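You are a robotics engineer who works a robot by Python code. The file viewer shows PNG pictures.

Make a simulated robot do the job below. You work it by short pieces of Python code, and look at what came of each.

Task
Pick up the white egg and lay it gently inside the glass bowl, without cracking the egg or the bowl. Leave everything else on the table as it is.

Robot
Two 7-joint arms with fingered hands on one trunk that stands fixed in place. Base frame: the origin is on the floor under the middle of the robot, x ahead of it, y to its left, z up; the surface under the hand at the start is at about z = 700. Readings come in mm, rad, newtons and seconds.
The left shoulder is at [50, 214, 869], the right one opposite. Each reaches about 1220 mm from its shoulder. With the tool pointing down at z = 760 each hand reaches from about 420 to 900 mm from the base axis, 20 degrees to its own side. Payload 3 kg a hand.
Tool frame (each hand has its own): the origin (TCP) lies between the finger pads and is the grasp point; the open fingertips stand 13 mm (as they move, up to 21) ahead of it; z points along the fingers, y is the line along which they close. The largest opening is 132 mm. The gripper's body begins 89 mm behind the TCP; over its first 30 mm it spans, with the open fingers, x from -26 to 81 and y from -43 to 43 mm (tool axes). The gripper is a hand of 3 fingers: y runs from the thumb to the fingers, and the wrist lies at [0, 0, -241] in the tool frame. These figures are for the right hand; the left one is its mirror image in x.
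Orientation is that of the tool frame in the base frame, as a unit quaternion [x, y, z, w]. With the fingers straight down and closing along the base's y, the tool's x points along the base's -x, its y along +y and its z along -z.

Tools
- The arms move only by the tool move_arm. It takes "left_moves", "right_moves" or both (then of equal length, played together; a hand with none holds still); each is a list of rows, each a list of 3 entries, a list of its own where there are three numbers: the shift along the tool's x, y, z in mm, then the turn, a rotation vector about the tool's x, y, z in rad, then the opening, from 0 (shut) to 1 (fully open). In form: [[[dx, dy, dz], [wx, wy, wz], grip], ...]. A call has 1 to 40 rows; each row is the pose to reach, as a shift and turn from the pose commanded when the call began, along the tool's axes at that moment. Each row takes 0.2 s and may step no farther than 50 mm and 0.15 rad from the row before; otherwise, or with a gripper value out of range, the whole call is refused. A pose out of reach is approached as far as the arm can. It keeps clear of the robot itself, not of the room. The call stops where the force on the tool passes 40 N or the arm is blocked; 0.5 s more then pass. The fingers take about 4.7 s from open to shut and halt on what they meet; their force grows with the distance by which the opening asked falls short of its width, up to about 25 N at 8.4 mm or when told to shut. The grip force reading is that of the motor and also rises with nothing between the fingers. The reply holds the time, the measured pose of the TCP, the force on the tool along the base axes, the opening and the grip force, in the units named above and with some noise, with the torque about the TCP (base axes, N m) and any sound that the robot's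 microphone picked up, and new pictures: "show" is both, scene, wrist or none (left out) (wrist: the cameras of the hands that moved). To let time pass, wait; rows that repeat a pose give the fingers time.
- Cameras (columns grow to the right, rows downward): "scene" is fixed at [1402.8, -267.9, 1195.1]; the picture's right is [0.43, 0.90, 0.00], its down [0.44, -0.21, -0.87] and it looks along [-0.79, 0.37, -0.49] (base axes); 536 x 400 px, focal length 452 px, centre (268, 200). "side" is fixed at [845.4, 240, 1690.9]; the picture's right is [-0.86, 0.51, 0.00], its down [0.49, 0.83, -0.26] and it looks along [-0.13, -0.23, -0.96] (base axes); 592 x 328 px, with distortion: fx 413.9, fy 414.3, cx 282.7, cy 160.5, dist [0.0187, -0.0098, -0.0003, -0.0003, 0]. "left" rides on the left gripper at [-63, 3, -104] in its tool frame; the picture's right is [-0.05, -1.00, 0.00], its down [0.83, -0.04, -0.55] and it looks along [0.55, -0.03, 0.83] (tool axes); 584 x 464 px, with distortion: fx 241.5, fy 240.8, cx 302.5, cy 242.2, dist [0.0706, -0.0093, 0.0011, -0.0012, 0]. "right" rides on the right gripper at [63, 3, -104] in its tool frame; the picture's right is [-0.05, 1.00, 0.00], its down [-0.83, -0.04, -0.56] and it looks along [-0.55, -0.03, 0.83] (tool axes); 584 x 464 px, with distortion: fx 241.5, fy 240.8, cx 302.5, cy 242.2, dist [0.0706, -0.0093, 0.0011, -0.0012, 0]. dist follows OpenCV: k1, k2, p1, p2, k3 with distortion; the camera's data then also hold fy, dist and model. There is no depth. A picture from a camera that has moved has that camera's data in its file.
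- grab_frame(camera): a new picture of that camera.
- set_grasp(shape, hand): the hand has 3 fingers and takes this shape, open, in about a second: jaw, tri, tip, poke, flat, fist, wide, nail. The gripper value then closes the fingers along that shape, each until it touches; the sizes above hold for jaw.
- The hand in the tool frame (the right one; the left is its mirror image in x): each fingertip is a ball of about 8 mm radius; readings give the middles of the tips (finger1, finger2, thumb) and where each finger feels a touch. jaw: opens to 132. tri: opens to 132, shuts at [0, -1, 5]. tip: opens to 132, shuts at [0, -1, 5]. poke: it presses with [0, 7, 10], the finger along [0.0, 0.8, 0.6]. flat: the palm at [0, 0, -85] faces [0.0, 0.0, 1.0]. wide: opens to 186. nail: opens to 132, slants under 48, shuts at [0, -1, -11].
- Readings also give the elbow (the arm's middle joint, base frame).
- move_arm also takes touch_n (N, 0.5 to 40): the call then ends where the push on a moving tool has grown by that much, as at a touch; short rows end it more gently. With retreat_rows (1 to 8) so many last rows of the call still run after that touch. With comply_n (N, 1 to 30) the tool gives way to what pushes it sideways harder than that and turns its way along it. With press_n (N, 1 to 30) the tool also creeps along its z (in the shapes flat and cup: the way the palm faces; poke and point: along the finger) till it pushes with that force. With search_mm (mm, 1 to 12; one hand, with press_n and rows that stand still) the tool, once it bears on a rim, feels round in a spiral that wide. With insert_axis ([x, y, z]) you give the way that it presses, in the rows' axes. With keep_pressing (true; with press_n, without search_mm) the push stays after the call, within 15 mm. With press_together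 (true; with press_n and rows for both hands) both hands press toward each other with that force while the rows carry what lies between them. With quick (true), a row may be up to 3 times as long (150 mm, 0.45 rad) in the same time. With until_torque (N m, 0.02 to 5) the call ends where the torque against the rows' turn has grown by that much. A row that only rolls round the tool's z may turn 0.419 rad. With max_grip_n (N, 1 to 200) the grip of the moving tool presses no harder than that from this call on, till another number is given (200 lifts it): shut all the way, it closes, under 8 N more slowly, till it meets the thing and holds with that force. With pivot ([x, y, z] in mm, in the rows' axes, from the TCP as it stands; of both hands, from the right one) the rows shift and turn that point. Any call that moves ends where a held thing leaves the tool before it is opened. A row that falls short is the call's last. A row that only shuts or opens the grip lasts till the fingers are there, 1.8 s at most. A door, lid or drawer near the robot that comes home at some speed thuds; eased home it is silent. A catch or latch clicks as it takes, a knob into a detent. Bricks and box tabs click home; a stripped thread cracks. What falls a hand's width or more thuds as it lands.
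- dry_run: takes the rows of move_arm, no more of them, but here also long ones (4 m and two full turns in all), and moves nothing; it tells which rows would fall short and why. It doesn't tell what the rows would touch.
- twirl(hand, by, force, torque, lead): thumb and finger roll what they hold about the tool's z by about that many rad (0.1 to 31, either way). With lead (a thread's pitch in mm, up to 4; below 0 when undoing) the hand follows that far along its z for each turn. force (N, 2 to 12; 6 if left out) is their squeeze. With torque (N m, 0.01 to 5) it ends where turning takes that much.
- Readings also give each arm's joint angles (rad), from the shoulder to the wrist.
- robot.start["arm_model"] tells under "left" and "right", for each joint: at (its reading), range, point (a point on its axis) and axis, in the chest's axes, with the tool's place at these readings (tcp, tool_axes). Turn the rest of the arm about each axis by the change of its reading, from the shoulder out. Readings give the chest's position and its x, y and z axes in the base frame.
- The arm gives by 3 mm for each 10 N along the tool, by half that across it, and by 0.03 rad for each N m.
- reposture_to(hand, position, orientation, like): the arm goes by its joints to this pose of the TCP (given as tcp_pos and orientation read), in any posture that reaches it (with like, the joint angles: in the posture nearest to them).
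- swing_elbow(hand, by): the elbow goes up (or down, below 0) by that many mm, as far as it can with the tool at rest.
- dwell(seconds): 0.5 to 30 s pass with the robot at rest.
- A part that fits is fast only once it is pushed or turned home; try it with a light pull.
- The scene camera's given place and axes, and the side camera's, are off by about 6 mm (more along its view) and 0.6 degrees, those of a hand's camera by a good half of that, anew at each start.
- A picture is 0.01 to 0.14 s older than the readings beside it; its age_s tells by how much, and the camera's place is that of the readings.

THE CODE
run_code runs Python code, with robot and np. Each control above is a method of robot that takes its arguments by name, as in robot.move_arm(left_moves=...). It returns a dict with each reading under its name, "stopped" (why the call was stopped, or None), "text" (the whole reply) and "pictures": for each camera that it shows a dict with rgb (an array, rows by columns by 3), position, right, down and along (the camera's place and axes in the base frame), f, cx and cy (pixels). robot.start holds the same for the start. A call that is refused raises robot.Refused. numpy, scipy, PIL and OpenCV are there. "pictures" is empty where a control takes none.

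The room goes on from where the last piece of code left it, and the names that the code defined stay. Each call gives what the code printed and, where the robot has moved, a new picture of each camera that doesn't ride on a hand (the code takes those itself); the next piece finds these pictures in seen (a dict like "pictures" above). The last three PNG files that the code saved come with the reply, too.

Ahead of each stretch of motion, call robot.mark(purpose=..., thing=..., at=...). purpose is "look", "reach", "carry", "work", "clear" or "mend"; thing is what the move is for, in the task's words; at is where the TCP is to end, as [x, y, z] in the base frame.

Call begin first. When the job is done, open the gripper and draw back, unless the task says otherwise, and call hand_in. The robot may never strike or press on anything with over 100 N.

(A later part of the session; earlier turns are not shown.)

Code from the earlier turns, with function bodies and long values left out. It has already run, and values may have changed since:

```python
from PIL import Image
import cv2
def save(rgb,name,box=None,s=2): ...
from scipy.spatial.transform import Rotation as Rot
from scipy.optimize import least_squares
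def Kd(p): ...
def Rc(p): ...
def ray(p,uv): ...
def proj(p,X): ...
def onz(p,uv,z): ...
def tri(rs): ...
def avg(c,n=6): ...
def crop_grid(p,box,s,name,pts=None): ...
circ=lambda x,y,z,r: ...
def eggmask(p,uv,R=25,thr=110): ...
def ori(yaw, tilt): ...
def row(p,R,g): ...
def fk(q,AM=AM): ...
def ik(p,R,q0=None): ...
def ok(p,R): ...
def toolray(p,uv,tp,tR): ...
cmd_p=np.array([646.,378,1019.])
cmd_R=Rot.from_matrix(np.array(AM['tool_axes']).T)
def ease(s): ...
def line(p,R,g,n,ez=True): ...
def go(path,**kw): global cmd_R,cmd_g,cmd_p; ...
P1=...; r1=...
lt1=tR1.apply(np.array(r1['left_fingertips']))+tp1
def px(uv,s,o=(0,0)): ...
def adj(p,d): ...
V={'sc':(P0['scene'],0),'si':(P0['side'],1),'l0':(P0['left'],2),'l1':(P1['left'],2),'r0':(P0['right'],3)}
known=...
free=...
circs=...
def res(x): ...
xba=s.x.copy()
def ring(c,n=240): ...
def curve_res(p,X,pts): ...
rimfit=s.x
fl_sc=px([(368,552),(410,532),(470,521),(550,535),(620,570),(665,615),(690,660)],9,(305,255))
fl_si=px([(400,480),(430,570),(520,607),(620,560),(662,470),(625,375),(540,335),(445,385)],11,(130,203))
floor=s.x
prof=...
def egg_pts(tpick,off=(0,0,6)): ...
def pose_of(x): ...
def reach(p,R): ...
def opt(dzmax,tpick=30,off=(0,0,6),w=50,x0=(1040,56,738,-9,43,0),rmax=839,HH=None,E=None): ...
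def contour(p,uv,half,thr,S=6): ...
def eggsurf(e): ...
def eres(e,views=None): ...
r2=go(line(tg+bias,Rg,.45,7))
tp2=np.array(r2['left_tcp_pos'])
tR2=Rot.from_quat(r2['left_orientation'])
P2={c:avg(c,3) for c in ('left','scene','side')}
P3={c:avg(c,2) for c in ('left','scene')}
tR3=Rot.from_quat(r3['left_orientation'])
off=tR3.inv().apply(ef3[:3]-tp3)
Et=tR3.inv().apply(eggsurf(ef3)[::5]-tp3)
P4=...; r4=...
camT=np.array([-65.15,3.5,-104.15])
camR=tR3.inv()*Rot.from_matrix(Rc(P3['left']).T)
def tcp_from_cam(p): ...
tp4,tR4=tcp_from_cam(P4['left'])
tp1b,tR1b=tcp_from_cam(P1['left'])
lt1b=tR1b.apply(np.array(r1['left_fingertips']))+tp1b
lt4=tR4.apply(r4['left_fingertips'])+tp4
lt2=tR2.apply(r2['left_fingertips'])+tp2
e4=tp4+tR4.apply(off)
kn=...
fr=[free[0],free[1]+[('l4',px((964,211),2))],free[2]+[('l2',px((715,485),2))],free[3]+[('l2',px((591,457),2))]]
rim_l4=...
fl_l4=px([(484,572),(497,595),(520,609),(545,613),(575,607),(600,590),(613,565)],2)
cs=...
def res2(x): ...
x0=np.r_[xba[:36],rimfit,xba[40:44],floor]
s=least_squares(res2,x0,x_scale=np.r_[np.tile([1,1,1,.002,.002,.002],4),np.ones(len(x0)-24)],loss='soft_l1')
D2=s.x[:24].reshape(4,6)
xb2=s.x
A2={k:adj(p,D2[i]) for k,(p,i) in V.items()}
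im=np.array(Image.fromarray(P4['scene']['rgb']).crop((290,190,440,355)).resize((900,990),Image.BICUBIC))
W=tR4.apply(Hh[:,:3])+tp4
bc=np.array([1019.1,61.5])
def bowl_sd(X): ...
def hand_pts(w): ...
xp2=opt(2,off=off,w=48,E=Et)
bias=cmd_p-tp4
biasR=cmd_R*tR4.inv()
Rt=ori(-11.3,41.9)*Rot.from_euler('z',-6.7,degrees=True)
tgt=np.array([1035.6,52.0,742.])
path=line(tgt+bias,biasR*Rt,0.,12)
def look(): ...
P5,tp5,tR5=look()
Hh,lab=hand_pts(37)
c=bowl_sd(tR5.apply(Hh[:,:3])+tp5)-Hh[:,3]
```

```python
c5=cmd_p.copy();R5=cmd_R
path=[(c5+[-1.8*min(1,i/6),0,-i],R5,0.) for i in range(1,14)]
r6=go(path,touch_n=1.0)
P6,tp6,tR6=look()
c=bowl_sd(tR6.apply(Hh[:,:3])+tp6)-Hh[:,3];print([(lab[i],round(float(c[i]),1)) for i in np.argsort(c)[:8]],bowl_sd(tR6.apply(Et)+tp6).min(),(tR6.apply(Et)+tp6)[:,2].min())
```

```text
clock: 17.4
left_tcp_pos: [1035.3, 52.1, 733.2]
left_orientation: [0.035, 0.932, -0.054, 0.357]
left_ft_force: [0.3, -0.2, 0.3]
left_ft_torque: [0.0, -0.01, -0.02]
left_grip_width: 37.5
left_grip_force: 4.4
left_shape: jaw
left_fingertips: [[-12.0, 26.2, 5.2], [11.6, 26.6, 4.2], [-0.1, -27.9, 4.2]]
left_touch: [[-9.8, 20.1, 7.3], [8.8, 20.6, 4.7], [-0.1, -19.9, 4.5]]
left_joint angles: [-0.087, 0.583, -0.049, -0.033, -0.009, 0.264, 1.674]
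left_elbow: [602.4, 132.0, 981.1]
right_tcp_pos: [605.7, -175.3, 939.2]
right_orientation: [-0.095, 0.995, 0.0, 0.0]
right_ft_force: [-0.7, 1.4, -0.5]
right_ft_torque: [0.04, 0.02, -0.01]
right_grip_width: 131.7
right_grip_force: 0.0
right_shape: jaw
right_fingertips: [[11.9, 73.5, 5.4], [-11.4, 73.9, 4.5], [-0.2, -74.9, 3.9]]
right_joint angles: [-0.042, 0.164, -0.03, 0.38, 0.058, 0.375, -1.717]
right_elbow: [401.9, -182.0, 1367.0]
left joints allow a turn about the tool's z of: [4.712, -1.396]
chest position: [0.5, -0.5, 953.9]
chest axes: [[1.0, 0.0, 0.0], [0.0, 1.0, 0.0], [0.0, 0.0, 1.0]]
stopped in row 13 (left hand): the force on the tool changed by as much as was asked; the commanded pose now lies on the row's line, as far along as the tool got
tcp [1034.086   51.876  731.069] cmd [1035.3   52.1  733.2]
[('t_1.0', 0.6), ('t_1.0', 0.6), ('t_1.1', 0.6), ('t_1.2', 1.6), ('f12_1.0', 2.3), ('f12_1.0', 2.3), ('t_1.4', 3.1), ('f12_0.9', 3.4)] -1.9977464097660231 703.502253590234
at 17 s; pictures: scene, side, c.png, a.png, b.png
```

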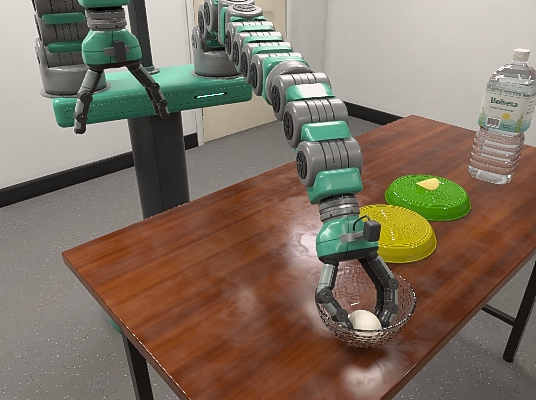

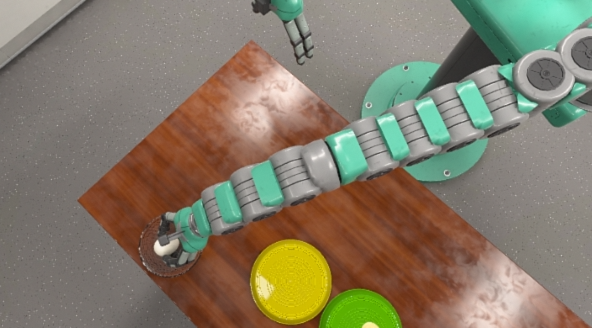

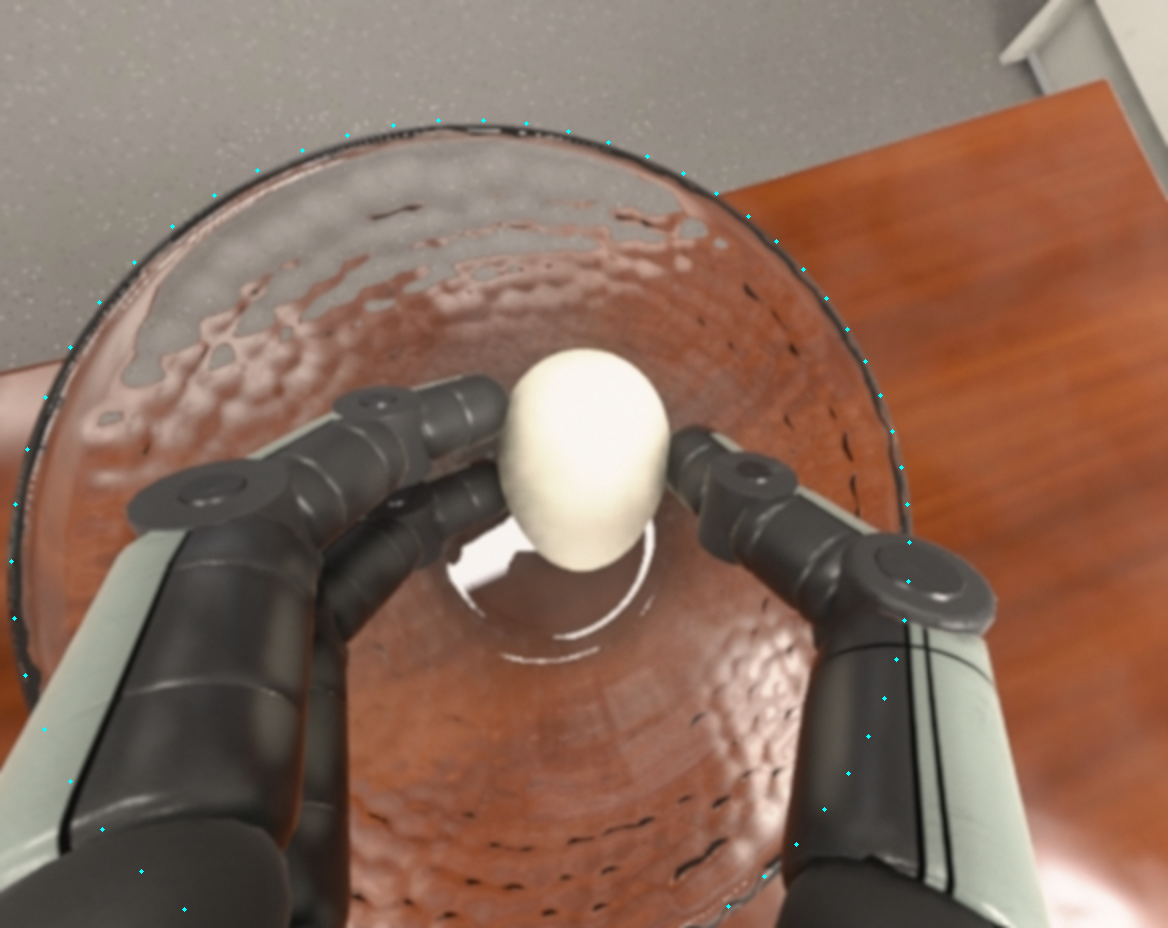

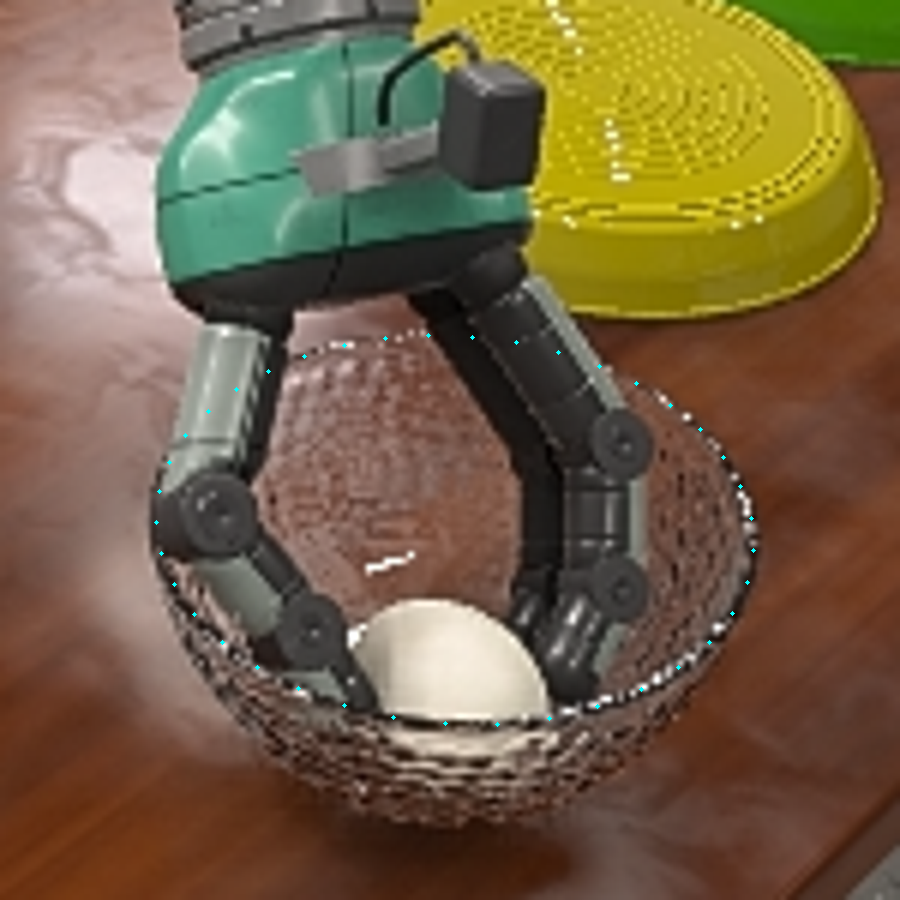

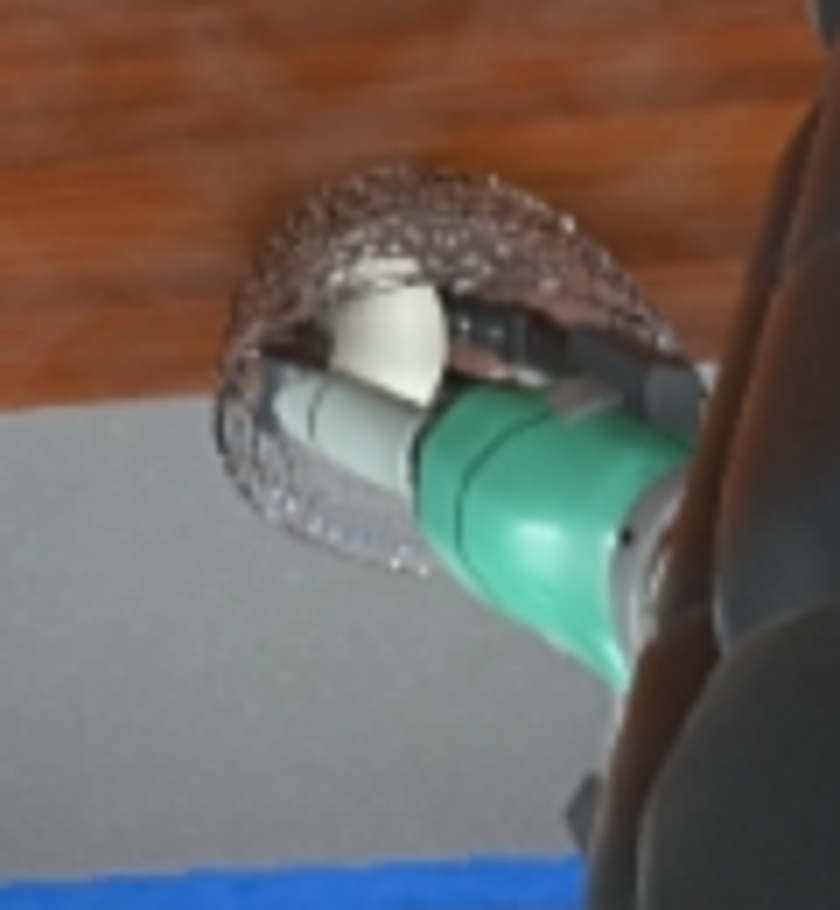

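```python
end=np.array([930.,75,900])
robot.mark(purpose='clear',thing='white egg in the glass bowl',at=list(map(float,end)))
r7=go([(cmd_p,cmd_R,.315),(cmd_p,cmd_R,.355)])
P7,tp7,tR7=look()
```

```text
clock: 18.9
left_tcp_pos: [1035.3, 52.1, 733.1]
left_orientation: [0.035, 0.932, -0.054, 0.357]
left_ft_force: [-0.5, -0.9, 0.3]
left_mean force: [0.03, 0.05, 0.09]
left_ft_torque: [0.0, 0.0, 0.02]
left_grip_width: 45.5
left_grip_force: 0.0
left_shape: jaw
left_fingertips: [[-11.9, 31.2, 5.1], [12.3, 29.6, 5.3], [0.0, -32.0, 4.1]]
left_joint angles: [-0.087, 0.583, -0.049, -0.033, -0.009, 0.264, 1.674]
left_elbow: [602.4, 132.0, 981.1]
right_tcp_pos: [605.7, -175.3, 939.2]
right_orientation: [-0.095, 0.995, 0.0, 0.0]
right_ft_force: [0.0, -0.4, -0.4]
right_mean force: [-0.27, 0.18, 0.04]
right_ft_torque: [-0.01, 0.02, -0.01]
right_grip_width: 131.7
right_grip_force: 0.1
right_shape: jaw
right_fingertips: [[11.9, 73.5, 5.4], [-11.4, 73.9, 4.5], [-0.2, -74.9, 3.9]]
right_joint angles: [-0.042, 0.164, -0.03, 0.38, 0.058, 0.375, -1.717]
right_elbow: [401.9, -182.0, 1367.0]
left joints allow a turn about the tool's z of: [4.712, -1.396]
chest position: [0.5, -0.5, 953.9]
chest axes: [[1.0, 0.0, 0.0], [0.0, 1.0, 0.0], [0.0, 0.0, 1.0]]
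tcp [1034.079   51.877  730.968] cmd [1035.3   52.1  733.2]
at 19 s; pictures: scene, side, c.png, a.png, b.png
```

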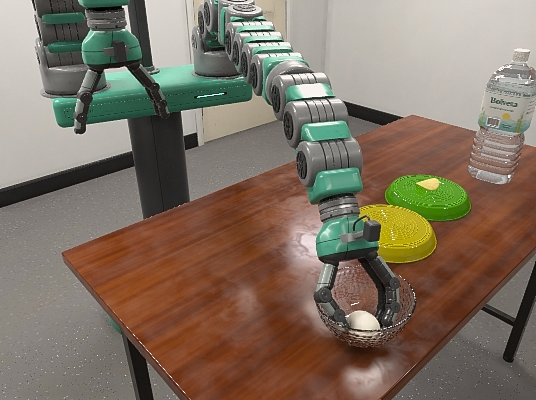

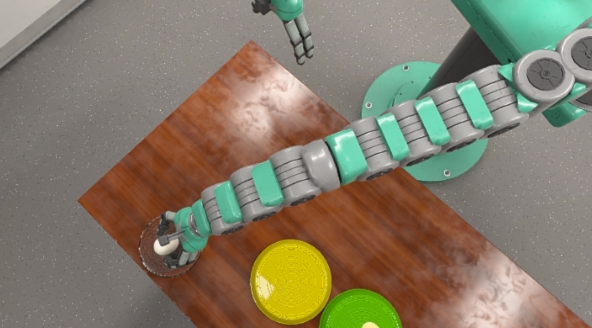

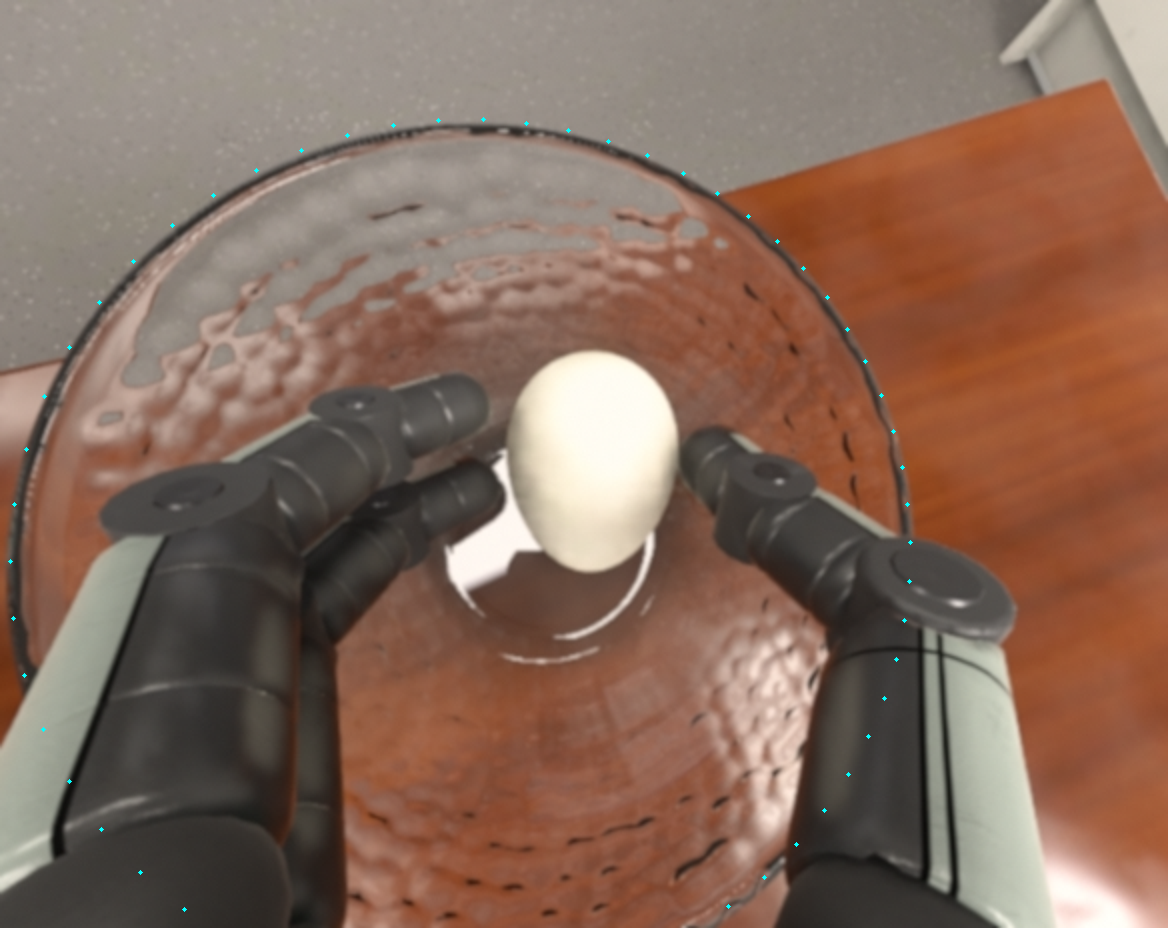

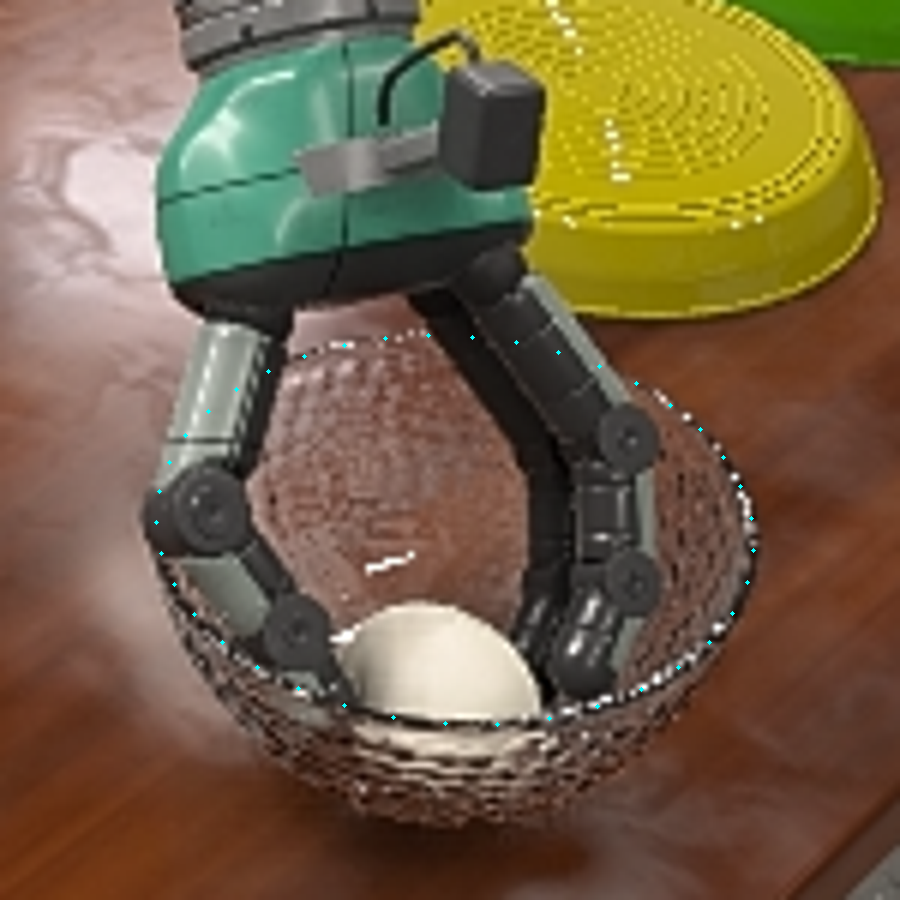

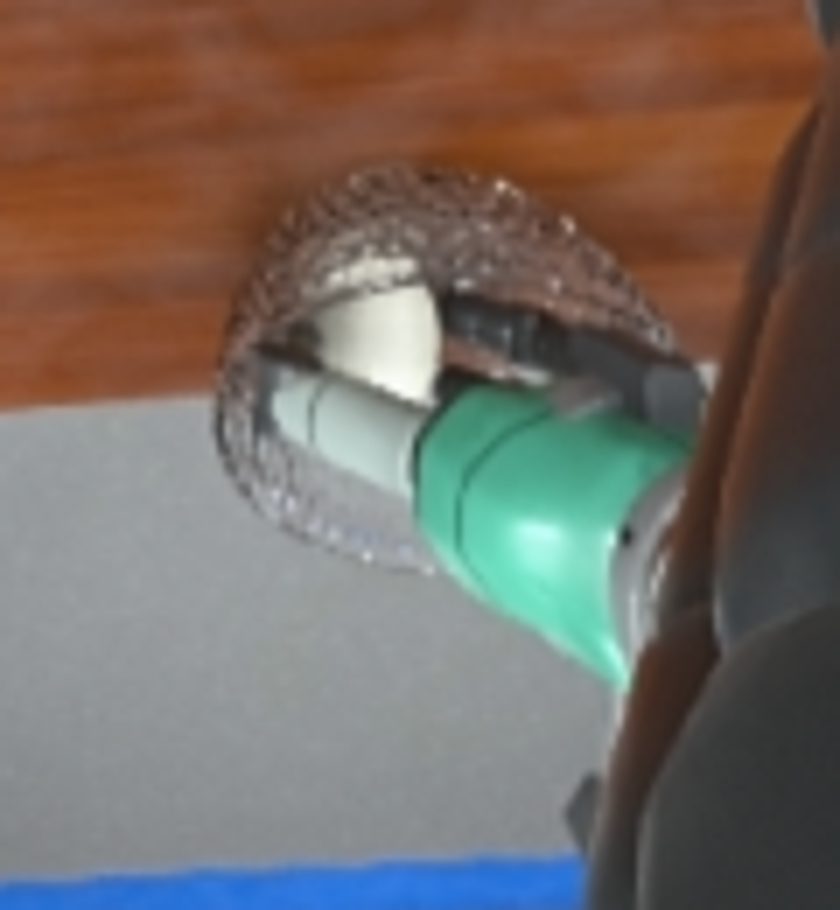

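```python
B=np.array([cmd_p,cmd_p+[3,0,110],end+[85,-17,-10],end]);n=18;path=[];g=.355
for i in range(1,n+1):
    s=ease(i/n);p=(1-s)**3*B[0]+3*s*(1-s)**2*B[1]+3*s*s*(1-s)*B[2]+s**3*B[3]
    if p[2]>795: g=min(1,g+.052)
    path.append((p,cmd_R,g));Hh,lab=hand_pts(g*132)
    print(p.round(),round(g,2),round((bowl_sd(cmd_R.apply(Hh[:,:3])+p-(cmd_p-tp7)*.5)-Hh[:,3]).min(),1))
d=robot.dry_run(left_moves=[row(*w) for w in path]);print(d['text'])
if 'fall short' not in d['text']:
    r8=go(path)
    P8={c:avg(c,3) for c in ('left','scene','side')}
    crop_grid(P8['left'],(0,0,584,464),2,'c.png')
    crop_grid(P8['scene'],(290,150,490,360),5,'a.png',proj(A2['sc'],ring(xb2[36:44],40)))
    crop_grid(P8['side'],(120,190,420,328),4,'b.png',np.r_[proj(A2['si'],ring(xb2[36:44],30)),proj(A2['si'],ring(np.r_[xb2[44:48],0,0,0,0],30))])
```

```text
[1035.   52.  736.] 0.35 1.6
[1036.   52.  744.] 0.35 3.7
[1036.   52.  757.] 0.35 7.2
[1035.   52.  772.] 0.35 15.6
[1034.   53.  789.] 0.35 23.6
[1032.   53.  806.] 0.41 32.0
[1028.   54.  824.] 0.46 42.4
[1023.   56.  840.] 0.51 52.4
[1016.   57.  854.] 0.56 63.0
[1007.   59.  866.] 0.62 72.8
[996.  61. 876.] 0.67 81.3
[984.  64. 884.] 0.72 88.8
[972.  67. 890.] 0.77 95.4
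[959.  69. 894.] 0.82 101.4
[948.  71. 897.] 0.88 107.0
[939.  73. 899.] 0.93 111.8
[932.  75. 900.] 0.98 115.3
[930.  75. 900.] 1 116.6
every row is in reach
left fingertips at the last pose, as now bent (base frame): [[947.0, 106.0, 903.0], [929.0, 105.0, 887.0], [930.0, 44.0, 901.0]]
clock: 23.0
left_tcp_pos: [930.9, 76.6, 901.7]
left_orientation: [0.035, 0.932, -0.054, 0.357]
left_ft_force: [0.0, -0.8, 0.1]
left_ft_torque: [-0.02, 0.03, 0.0]
left_grip_width: 127.0
left_grip_force: 0.0
left_shape: jaw
left_fingertips: [[-11.6, 72.9, 4.8], [11.3, 73.7, 4.8], [-0.4, -71.9, 4.8]]
left_joint angles: [-0.093, 0.326, -0.042, 0.258, 0.141, 0.131, 1.566]
left_elbow: [525.3, 143.5, 1230.6]
right_tcp_pos: [605.7, -175.4, 939.2]
right_orientation: [-0.095, 0.995, 0.0, 0.0]
right_ft_force: [0.4, 0.1, 0.4]
right_ft_torque: [0.03, 0.01, 0.0]
right_grip_width: 131.7
right_grip_force: 0.0
right_shape: jaw
right_fingertips: [[11.9, 73.5, 5.4], [-11.4, 73.9, 4.5], [-0.2, -74.9, 3.9]]
right_joint angles: [-0.042, 0.164, -0.03, 0.38, 0.058, 0.375, -1.717]
right_elbow: [401.9, -182.0, 1367.0]
left joints allow a turn about the tool's z of: [4.538, -1.396]
chest position: [0.5, -0.5, 953.9]
chest axes: [[1.0, 0.0, 0.0], [0.0, 1.0, 0.0], [0.0, 0.0, 1.0]]
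at 23 s; pictures: scene, side, c.png, a.png, b.png
```

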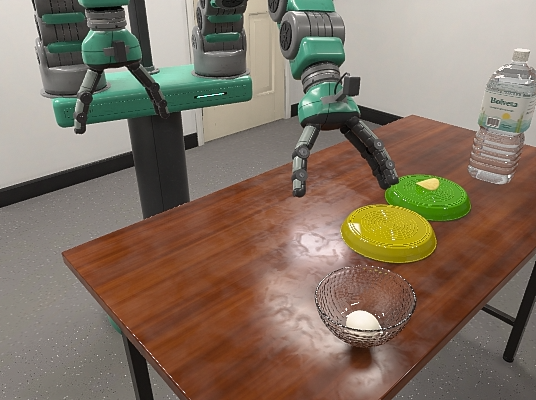

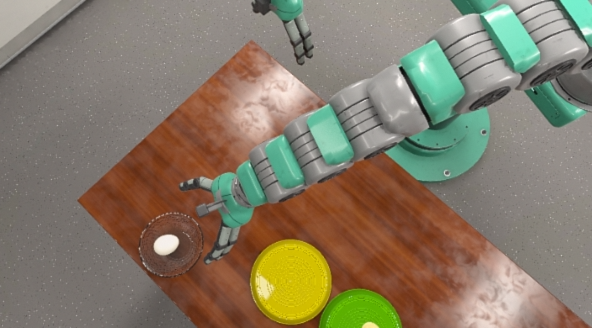

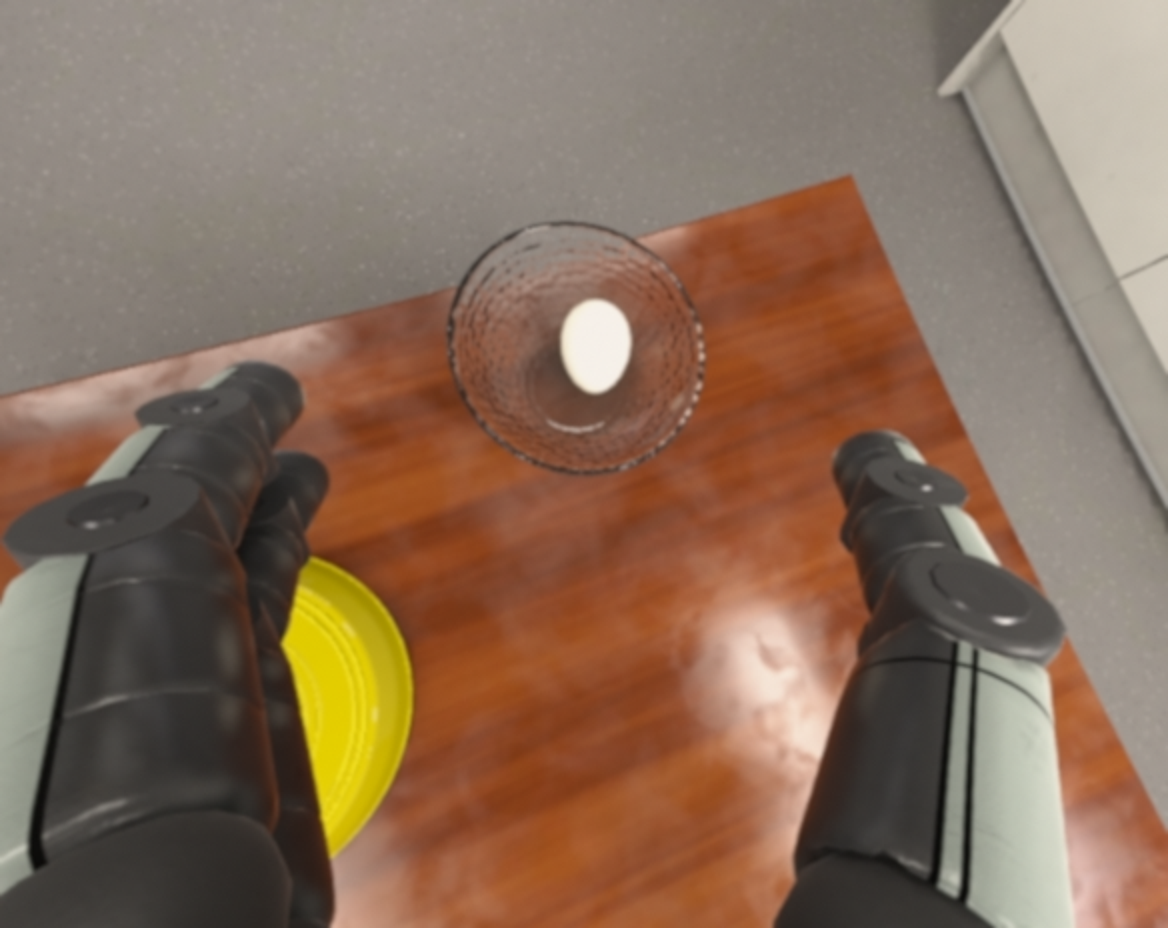

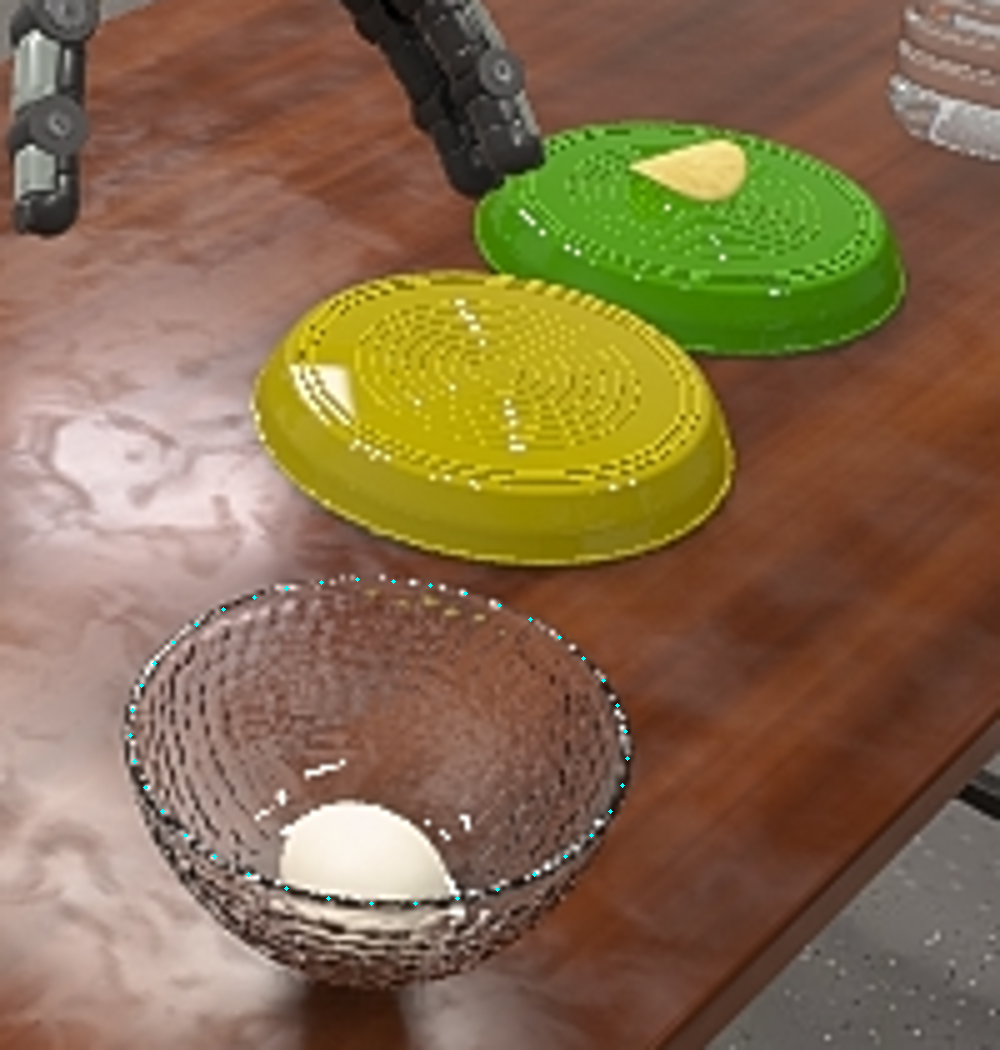

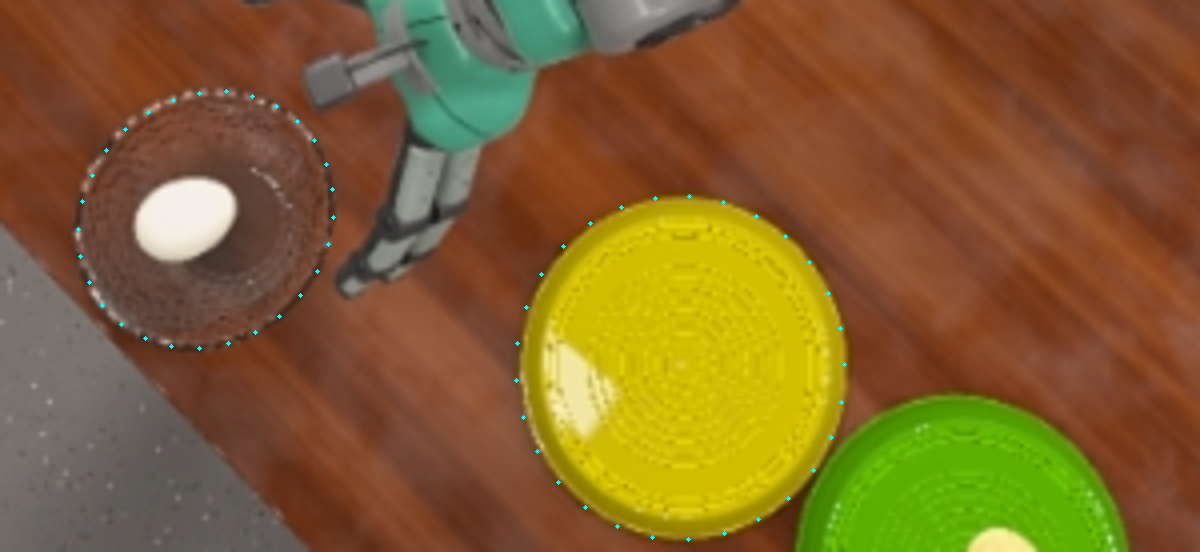

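Request:
hand_in()

```text
Handed in.
```

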